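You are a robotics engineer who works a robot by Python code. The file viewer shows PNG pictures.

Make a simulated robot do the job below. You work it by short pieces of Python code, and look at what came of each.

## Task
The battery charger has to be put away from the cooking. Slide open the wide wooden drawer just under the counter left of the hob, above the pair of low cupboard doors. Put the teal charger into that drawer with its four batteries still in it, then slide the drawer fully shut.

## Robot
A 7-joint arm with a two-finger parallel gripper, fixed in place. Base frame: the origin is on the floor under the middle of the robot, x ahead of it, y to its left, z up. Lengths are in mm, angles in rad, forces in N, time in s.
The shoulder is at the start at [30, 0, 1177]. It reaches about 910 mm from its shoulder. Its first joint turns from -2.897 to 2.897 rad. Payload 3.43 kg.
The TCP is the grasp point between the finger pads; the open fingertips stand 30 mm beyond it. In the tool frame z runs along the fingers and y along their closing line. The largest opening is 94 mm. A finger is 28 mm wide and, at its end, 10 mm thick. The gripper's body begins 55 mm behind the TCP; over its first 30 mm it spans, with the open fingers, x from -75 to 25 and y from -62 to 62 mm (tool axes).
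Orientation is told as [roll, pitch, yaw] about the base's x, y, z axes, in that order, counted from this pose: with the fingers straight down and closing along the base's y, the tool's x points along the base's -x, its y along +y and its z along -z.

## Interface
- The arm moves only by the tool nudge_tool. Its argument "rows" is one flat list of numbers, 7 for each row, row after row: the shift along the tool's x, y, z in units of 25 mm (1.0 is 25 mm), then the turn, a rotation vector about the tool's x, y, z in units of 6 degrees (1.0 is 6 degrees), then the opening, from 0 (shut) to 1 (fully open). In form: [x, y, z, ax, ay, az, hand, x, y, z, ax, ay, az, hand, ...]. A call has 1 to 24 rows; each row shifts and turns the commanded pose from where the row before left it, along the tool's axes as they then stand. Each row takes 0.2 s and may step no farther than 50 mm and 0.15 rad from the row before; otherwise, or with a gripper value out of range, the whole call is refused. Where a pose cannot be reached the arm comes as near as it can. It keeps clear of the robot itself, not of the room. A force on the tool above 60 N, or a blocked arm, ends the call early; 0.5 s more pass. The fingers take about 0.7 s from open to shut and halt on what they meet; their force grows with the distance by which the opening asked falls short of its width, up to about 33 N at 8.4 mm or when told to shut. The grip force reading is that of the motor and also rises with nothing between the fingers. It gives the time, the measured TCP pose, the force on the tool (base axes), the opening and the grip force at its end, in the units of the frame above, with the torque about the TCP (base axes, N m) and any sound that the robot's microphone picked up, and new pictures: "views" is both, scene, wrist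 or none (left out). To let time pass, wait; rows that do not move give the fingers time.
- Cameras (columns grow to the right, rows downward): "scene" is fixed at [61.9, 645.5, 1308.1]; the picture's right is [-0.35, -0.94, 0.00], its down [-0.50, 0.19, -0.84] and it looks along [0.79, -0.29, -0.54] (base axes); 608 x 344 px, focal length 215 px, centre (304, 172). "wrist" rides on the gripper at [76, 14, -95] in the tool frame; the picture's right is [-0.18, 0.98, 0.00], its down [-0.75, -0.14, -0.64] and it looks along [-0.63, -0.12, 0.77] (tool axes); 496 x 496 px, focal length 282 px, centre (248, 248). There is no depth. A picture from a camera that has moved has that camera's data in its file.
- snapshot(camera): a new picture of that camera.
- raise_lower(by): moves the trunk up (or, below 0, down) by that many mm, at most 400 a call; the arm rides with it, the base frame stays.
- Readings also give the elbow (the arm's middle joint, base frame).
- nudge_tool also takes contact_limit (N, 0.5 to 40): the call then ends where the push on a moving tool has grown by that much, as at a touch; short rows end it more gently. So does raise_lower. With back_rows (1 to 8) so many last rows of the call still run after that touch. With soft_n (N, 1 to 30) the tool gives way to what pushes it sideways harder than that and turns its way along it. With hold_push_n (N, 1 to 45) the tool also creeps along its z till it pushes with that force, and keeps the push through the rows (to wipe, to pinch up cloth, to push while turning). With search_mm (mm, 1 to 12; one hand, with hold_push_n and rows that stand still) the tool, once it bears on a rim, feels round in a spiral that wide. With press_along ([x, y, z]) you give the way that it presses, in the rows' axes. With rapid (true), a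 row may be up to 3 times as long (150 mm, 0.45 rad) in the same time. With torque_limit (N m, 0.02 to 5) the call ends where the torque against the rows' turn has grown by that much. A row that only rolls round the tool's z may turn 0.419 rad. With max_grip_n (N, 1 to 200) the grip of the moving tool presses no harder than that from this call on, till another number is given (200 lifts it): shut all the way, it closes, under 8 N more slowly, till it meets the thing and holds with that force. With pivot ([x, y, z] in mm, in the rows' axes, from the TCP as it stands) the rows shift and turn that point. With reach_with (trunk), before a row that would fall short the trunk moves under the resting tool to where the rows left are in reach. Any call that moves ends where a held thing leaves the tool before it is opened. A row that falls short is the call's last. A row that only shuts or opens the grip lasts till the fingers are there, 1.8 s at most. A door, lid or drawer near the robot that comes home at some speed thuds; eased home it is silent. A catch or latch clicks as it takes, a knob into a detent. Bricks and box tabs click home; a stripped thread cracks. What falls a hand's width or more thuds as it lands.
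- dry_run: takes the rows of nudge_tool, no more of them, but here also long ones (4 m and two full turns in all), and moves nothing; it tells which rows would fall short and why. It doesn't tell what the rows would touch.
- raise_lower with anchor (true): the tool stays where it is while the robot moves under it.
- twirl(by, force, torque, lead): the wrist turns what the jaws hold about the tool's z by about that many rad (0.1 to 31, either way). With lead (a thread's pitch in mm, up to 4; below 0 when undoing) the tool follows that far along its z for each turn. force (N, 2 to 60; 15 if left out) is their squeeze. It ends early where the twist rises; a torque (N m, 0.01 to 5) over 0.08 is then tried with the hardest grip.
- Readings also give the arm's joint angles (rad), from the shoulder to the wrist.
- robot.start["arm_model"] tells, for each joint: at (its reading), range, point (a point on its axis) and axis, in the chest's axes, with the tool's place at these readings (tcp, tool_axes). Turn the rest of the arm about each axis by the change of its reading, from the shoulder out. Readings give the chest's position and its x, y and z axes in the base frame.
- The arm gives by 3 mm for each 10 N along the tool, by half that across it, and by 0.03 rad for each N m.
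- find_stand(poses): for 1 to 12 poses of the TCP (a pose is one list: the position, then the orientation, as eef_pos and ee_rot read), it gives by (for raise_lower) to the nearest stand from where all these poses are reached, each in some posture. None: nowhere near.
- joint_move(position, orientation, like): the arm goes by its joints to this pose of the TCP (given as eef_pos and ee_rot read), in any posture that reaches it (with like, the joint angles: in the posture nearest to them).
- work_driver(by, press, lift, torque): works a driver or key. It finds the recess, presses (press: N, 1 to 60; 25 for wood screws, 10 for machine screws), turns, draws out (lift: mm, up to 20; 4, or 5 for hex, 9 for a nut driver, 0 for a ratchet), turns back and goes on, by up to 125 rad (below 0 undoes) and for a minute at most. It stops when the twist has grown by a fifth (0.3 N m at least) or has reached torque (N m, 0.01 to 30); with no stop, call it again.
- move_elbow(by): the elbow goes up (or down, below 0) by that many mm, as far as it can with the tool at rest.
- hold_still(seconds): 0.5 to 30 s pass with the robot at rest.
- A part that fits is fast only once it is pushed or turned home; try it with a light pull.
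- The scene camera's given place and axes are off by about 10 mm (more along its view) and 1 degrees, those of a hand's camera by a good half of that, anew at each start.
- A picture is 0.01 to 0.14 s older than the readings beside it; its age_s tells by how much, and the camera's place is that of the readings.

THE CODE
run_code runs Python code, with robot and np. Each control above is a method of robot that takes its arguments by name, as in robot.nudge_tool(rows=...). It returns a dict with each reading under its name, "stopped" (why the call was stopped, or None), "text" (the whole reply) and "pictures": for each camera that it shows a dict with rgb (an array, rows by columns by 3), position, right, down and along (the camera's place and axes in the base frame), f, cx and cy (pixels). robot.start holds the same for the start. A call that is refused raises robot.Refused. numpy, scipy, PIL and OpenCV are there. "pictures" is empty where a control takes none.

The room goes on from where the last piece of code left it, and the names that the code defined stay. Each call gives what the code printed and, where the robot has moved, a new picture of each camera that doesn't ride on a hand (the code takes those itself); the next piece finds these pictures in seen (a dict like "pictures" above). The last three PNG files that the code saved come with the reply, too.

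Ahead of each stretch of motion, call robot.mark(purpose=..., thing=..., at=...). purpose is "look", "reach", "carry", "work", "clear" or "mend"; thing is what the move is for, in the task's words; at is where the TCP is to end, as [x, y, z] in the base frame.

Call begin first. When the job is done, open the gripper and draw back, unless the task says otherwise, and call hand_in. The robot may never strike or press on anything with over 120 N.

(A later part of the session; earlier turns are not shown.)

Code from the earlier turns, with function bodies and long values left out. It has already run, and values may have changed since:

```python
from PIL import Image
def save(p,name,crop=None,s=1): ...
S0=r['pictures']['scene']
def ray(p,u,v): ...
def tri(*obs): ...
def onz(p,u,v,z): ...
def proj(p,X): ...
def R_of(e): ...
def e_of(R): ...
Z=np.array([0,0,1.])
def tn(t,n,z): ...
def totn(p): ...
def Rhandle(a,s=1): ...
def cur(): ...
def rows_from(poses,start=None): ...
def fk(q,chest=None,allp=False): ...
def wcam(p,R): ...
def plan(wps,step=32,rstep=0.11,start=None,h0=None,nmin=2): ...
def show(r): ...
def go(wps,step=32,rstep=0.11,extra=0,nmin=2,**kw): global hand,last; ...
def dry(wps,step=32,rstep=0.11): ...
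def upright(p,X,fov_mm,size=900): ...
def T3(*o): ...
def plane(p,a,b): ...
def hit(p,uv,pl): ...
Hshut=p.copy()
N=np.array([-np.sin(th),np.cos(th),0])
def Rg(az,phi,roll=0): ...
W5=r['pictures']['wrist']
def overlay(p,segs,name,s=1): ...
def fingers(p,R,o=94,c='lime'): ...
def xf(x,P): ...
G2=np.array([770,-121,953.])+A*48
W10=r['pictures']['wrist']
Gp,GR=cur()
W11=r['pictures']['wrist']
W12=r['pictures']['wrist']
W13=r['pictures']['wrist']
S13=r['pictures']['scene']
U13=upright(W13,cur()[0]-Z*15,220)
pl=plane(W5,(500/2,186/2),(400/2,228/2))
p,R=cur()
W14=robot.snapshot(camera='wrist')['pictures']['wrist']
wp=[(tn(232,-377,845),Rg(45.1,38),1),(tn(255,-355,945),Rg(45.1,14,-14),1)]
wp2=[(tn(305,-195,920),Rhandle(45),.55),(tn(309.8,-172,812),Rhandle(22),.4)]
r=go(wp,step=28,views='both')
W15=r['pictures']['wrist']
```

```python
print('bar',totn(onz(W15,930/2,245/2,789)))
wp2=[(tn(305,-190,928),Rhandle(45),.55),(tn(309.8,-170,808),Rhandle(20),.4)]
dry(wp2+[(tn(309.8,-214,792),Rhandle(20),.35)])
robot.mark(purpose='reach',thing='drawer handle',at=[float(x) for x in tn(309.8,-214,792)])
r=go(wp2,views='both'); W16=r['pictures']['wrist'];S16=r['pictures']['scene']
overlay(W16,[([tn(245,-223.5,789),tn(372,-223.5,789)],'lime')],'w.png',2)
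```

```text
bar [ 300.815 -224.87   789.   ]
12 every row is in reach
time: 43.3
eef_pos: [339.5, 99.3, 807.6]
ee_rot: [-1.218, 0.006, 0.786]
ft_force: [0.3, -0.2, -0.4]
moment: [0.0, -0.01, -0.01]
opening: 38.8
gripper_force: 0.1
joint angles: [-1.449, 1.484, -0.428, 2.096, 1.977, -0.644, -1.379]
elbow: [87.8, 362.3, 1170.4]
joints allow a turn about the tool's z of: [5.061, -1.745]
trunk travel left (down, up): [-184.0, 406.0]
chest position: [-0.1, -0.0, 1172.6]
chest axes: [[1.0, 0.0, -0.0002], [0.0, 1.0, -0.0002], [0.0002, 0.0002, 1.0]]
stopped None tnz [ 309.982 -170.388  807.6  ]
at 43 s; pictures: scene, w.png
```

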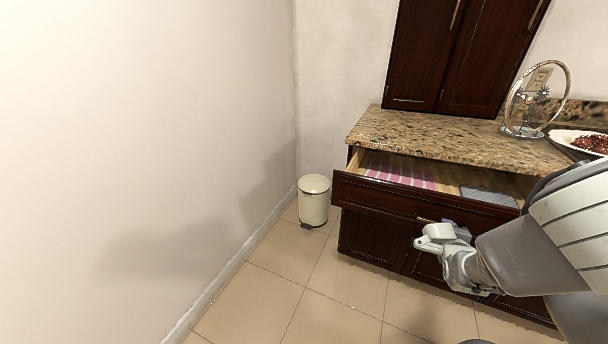

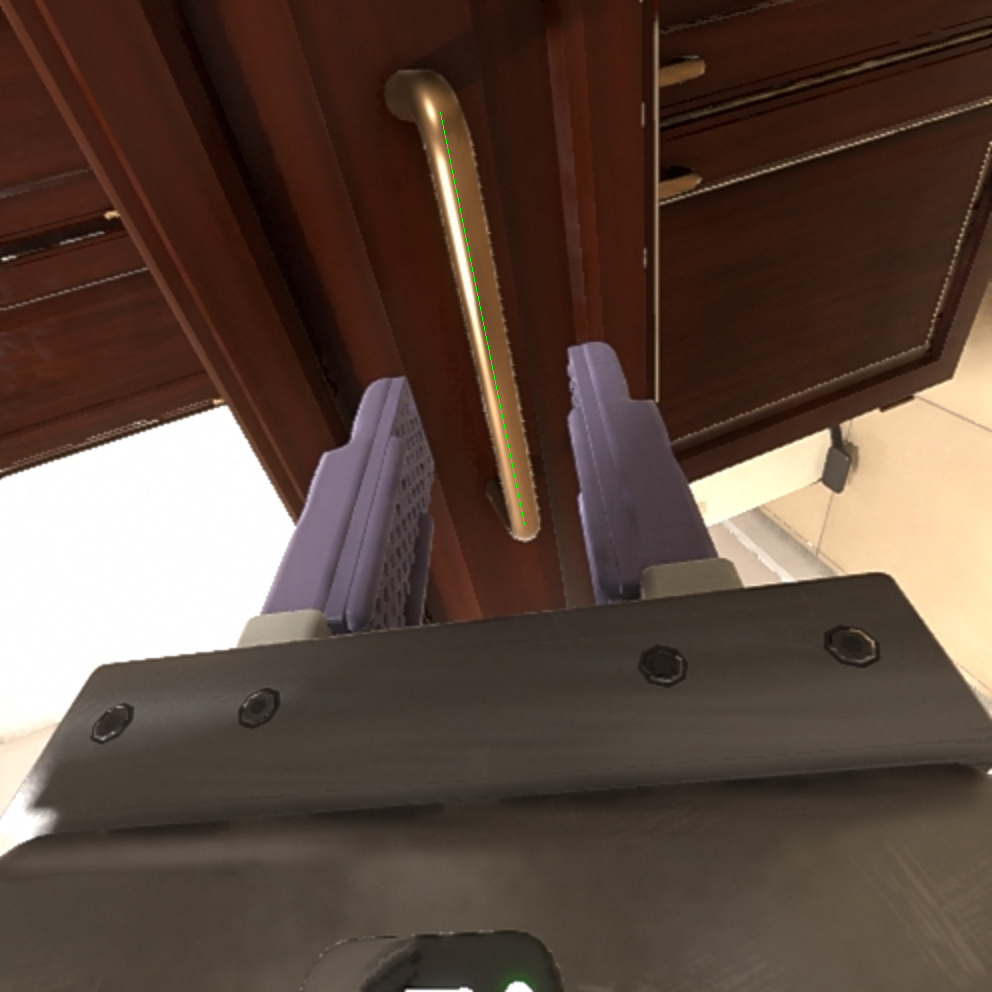

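```python
r=go([(tn(309.8,-214.5,792.3),Rhandle(20),.33)],step=18)
r=robot.nudge_tool(rows=[0,0,0,0,0,0,0],max_grip_n=200);last=r;hand=0;show(r)
p,R=cur(); Hc=p.copy()
assert 8<last['opening']<14
dry([(p-N*255,R,0)],step=18)
robot.mark(purpose='work',thing='wide wooden drawer',at=[float(x) for x in p-N*248.5])
r=go([(p-N*233,R,0)],step=18,soft_n=8,views='both'); W17=r['pictures']['wrist'];S17=r['pictures']['scene']
save(W17,'w.png',None,2)
```

```text
time: 44.5
eef_pos: [371.1, 68.7, 792.4]
ee_rot: [-1.223, -0.003, 0.79]
ft_force: [-0.1, 0.6, -0.2]
moment: [-0.04, -0.02, 0.01]
opening: 30.9
gripper_force: 0.1
joint angles: [-1.408, 1.583, -0.499, 2.065, 1.871, -0.56, -1.281]
elbow: [104.2, 354.0, 1134.7]
joints allow a turn about the tool's z of: [5.061, -1.745]
trunk travel left (down, up): [-184.0, 406.0]
chest position: [-0.2, -0.1, 1172.7]
chest axes: [[1.0, 0.0, -0.0001], [0.0, 1.0, -0.0002], [0.0001, 0.0002, 1.0]]
stopped None tnz [ 310.612 -214.372  792.4  ]
time: 45.2
eef_pos: [371.4, 68.6, 792.9]
ee_rot: [-1.226, -0.001, 0.79]
ft_force: [0.2, 0.2, 2.2]
mean force: [-0.05, -0.01, 1.44]
moment: [-0.07, 0.01, 0.0]
opening: 10.7
gripper_force: 33.1
joint angles: [-1.408, 1.583, -0.497, 2.065, 1.873, -0.564, -1.285]
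elbow: [107.1, 358.7, 1134.4]
joints allow a turn about the tool's z of: [5.061, -1.745]
trunk travel left (down, up): [-184.0, 406.0]
chest position: [-0.2, -0.1, 1172.7]
chest axes: [[1.0, 0.0, 0.0], [0.0, 1.0, -0.0001], [0.0, 0.0001, 1.0]]
stopped None tnz [ 310.753 -214.655  792.9  ]
16 every row is in reach
time: 48.5
eef_pos: [534.3, -94.9, 792.4]
ee_rot: [-1.224, -0.002, 0.799]
ft_force: [-3.8, 1.2, 4.9]
moment: [0.03, 0.02, 0.25]
opening: 10.7
gripper_force: 32.5
joint angles: [-0.946, 1.792, -0.834, 1.848, 1.061, -0.422, -0.738]
elbow: [257.1, 267.2, 1069.4]
joints allow a turn about the tool's z of: [5.585, -3.316]
trunk travel left (down, up): [-184.0, 406.0]
chest position: [-0.6, -0.0, 1172.7]
chest axes: [[1.0, 0.0001, 0.0003], [-0.0001, 1.0, -0.0003], [-0.0003, 0.0003, 1.0]]
stopped None tnz [ 309.926 -445.453  792.4  ]
at 49 s; pictures: scene, w.png
```

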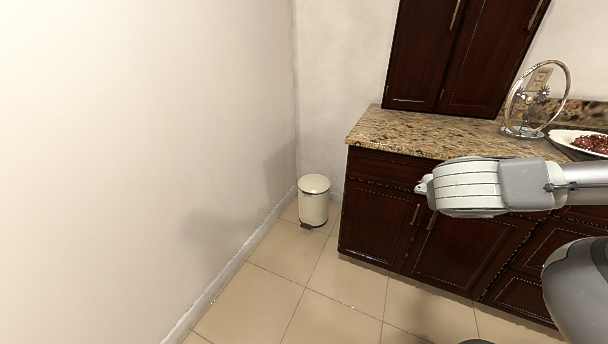

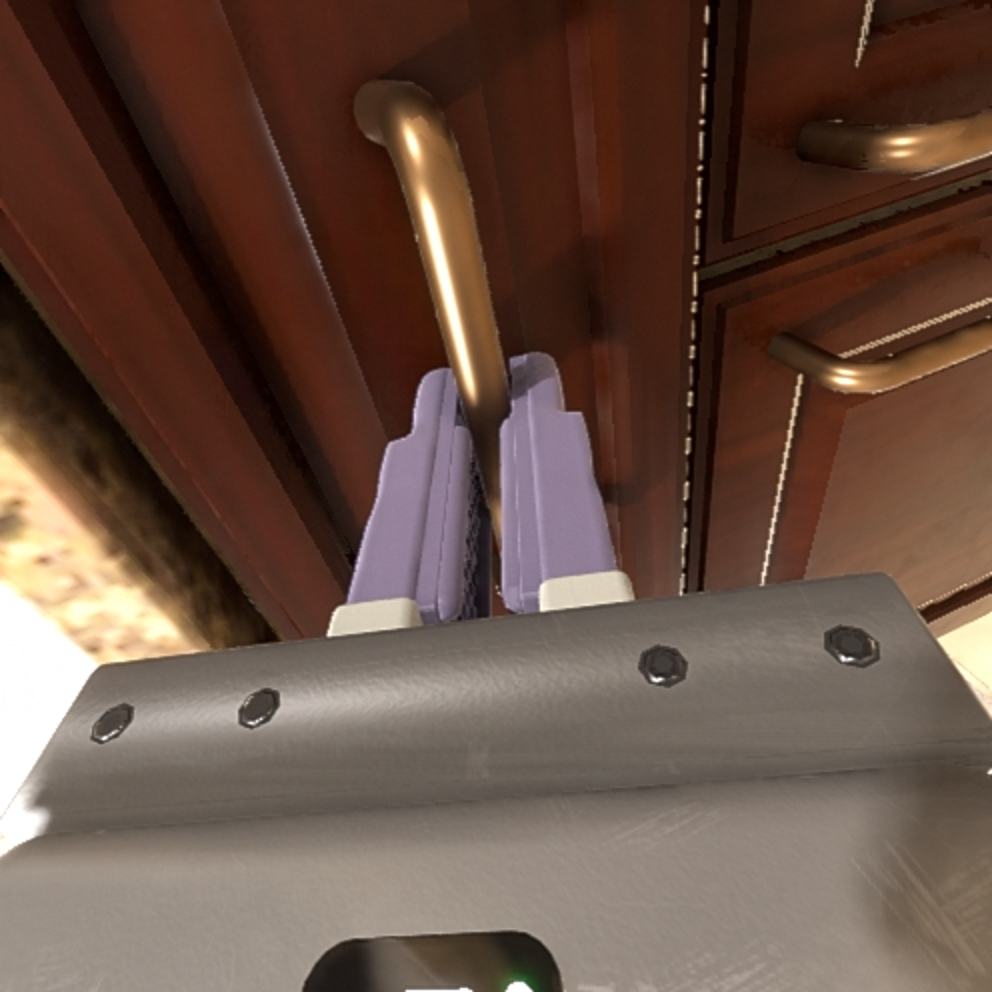

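```python
p,R=cur()
r=go([(p-N*26,R,0)],step=4,contact_limit=12,views='wrist'); W18=r['pictures']['wrist']
print(totn(Hshut));save(W18,'w.png',None,2)
```

```text
time: 50.7
eef_pos: [547.0, -107.5, 793.3]
ee_rot: [-1.221, -0.002, 0.796]
ft_force: [-2.3, 3.0, 2.0]
moment: [-0.08, 0.04, -0.22]
opening: 10.7
gripper_force: 33.1
joint angles: [-0.902, 1.798, -0.853, 1.813, 1.037, -0.415, -0.74]
elbow: [267.7, 257.2, 1068.3]
joints allow a turn about the tool's z of: [5.76, -3.142]
trunk travel left (down, up): [-183.0, 407.0]
chest position: [-0.1, -0.0, 1172.7]
chest axes: [[1.0, -0.0004, 0.0], [0.0004, 1.0, -0.0003], [0.0, 0.0003, 1.0]]
heard: thud
stopped in row 8: the force on the tool changed by as much as was asked; the commanded pose now lies on the row's line, as far along as the tool got
stopped stopped in row 8: the force on the tool changed by as much as was asked; the commanded pose now lies on the row's line, as far along as the tool got tnz [ 309.965 -463.343  793.3  ]
[ 310.037 -462.707  790.5  ]
at 51 s; pictures: scene, w.png
```

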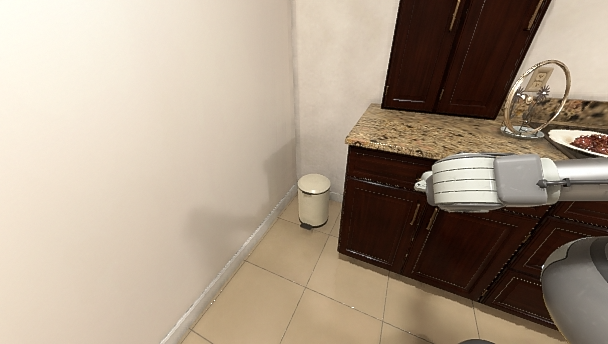

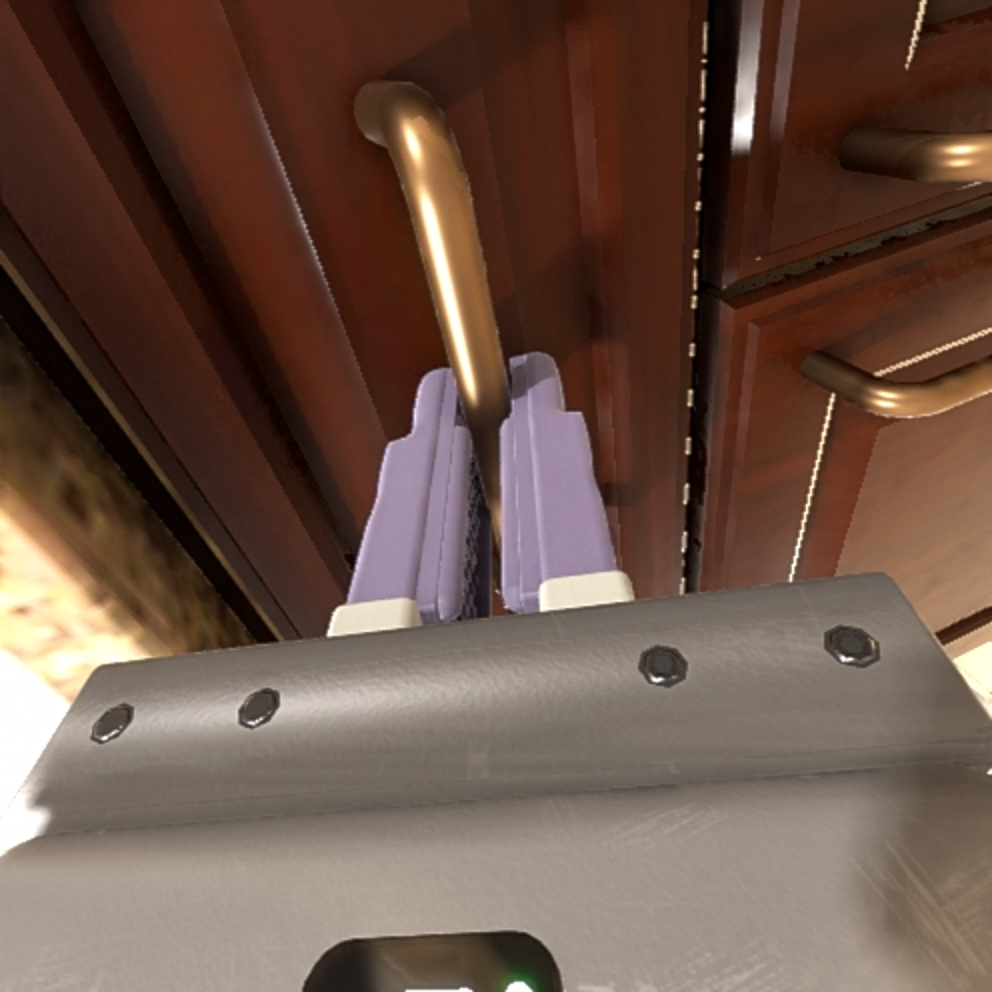

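```python
p,R=cur()
end=tn(310,-340,850)
robot.mark(purpose='clear',thing='drawer handle',at=[float(x) for x in end])
r=robot.nudge_tool(rows=[0,0,0,0,0,0,.35]);last=r;hand=.35
r=go([(p-R[:,2]*45,R,.4),(end,Rhandle(25),1)],step=26,views='both'); W19=r['pictures']['wrist'];S19=r['pictures']['scene']
b0=np.array([514.537,-151.797,788.891]);b1=np.array([578.599,-86.142,788.527])
overlay(W19,[([b0,b1],'lime')],'w.png',2)
im=np.concatenate([S0['rgb'][40:300,280:608],S19['rgb'][40:300,280:608]],0);Image.fromarray(im).resize((328*3,520*3),Image.BICUBIC).save('s.png')
```

```text
time: 53.1
eef_pos: [458.9, -19.1, 846.8]
ee_rot: [-1.141, 0.0, 0.784]
ft_force: [-0.2, -0.6, 0.0]
moment: [0.03, 0.01, 0.02]
opening: 93.9
gripper_force: 0.0
joint angles: [-1.192, 1.553, -0.768, 2.154, 1.059, -0.37, -0.735]
elbow: [191.3, 331.6, 1153.0]
joints allow a turn about the tool's z of: [5.061, -4.712]
trunk travel left (down, up): [-183.0, 407.0]
chest position: [-0.2, -0.1, 1172.7]
chest axes: [[1.0, 0.0, -0.0001], [0.0, 1.0, -0.0002], [0.0001, 0.0002, 1.0]]
stopped None tnz [ 310.395 -338.539  846.8  ]
at 53 s; pictures: scene, w.png, s.png
```

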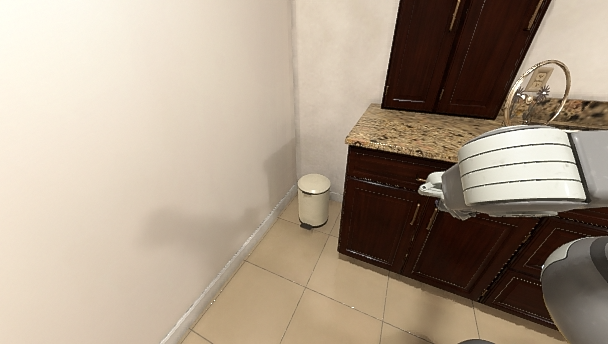

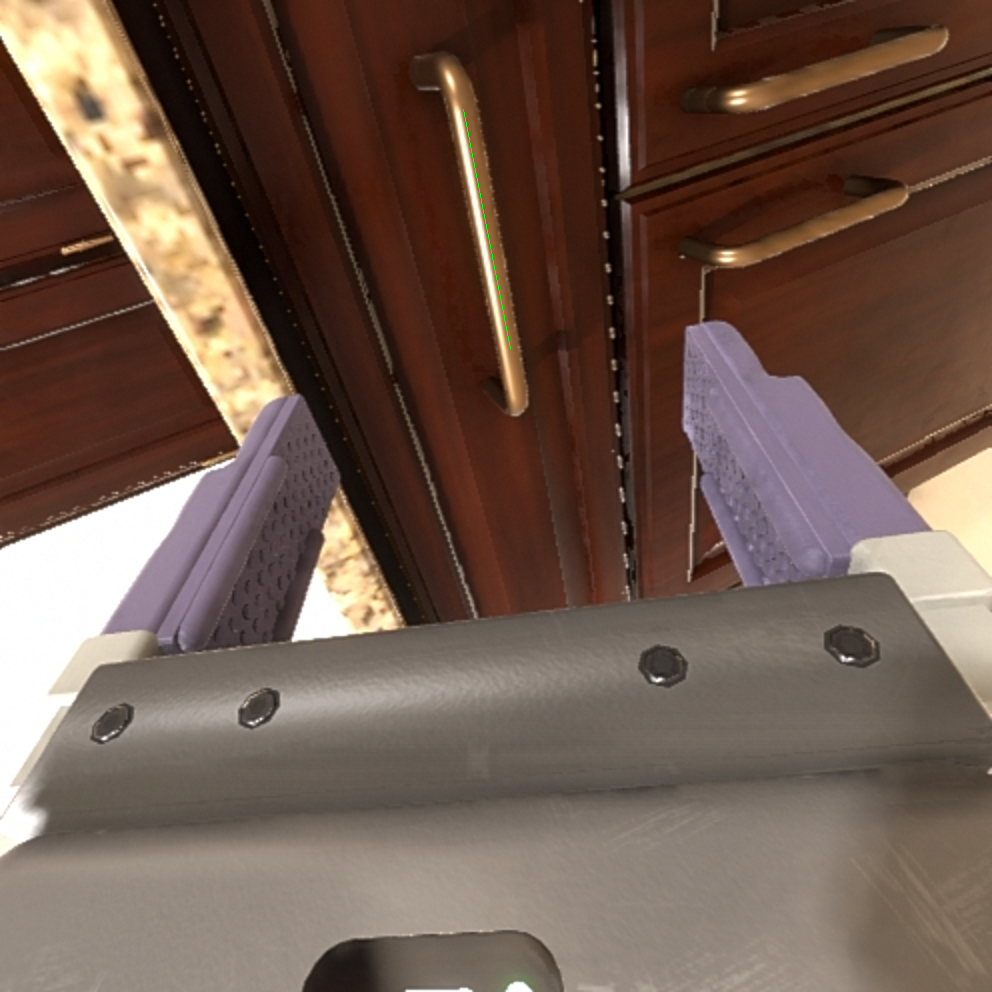

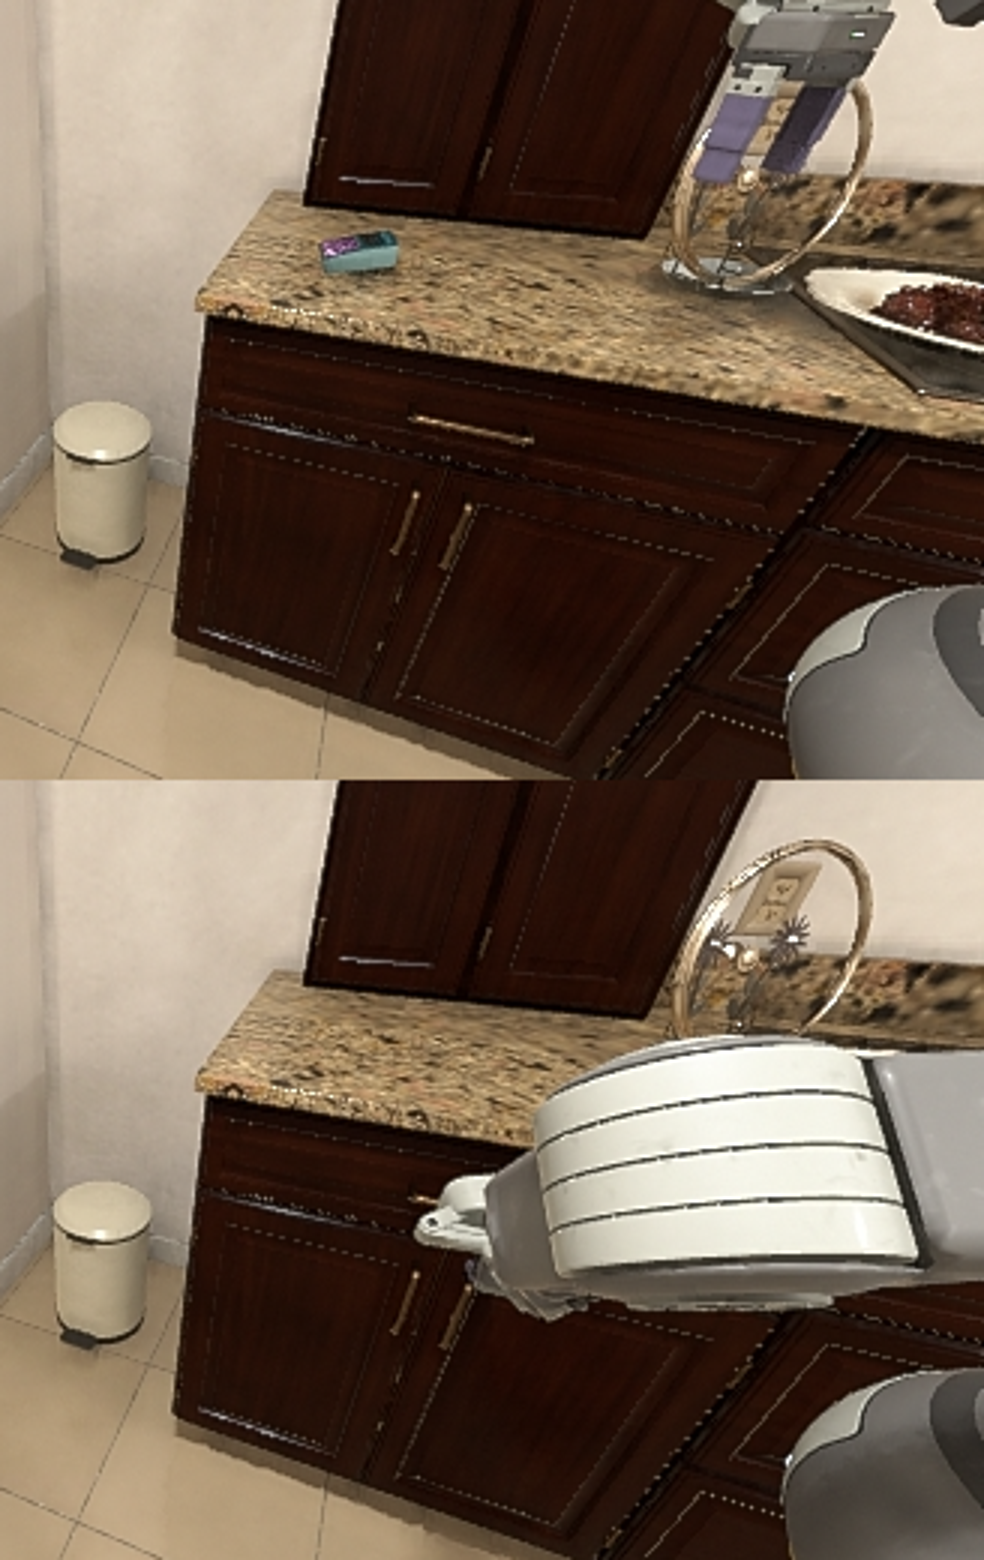

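Request:
hand_in()

```text
Handed in.
```

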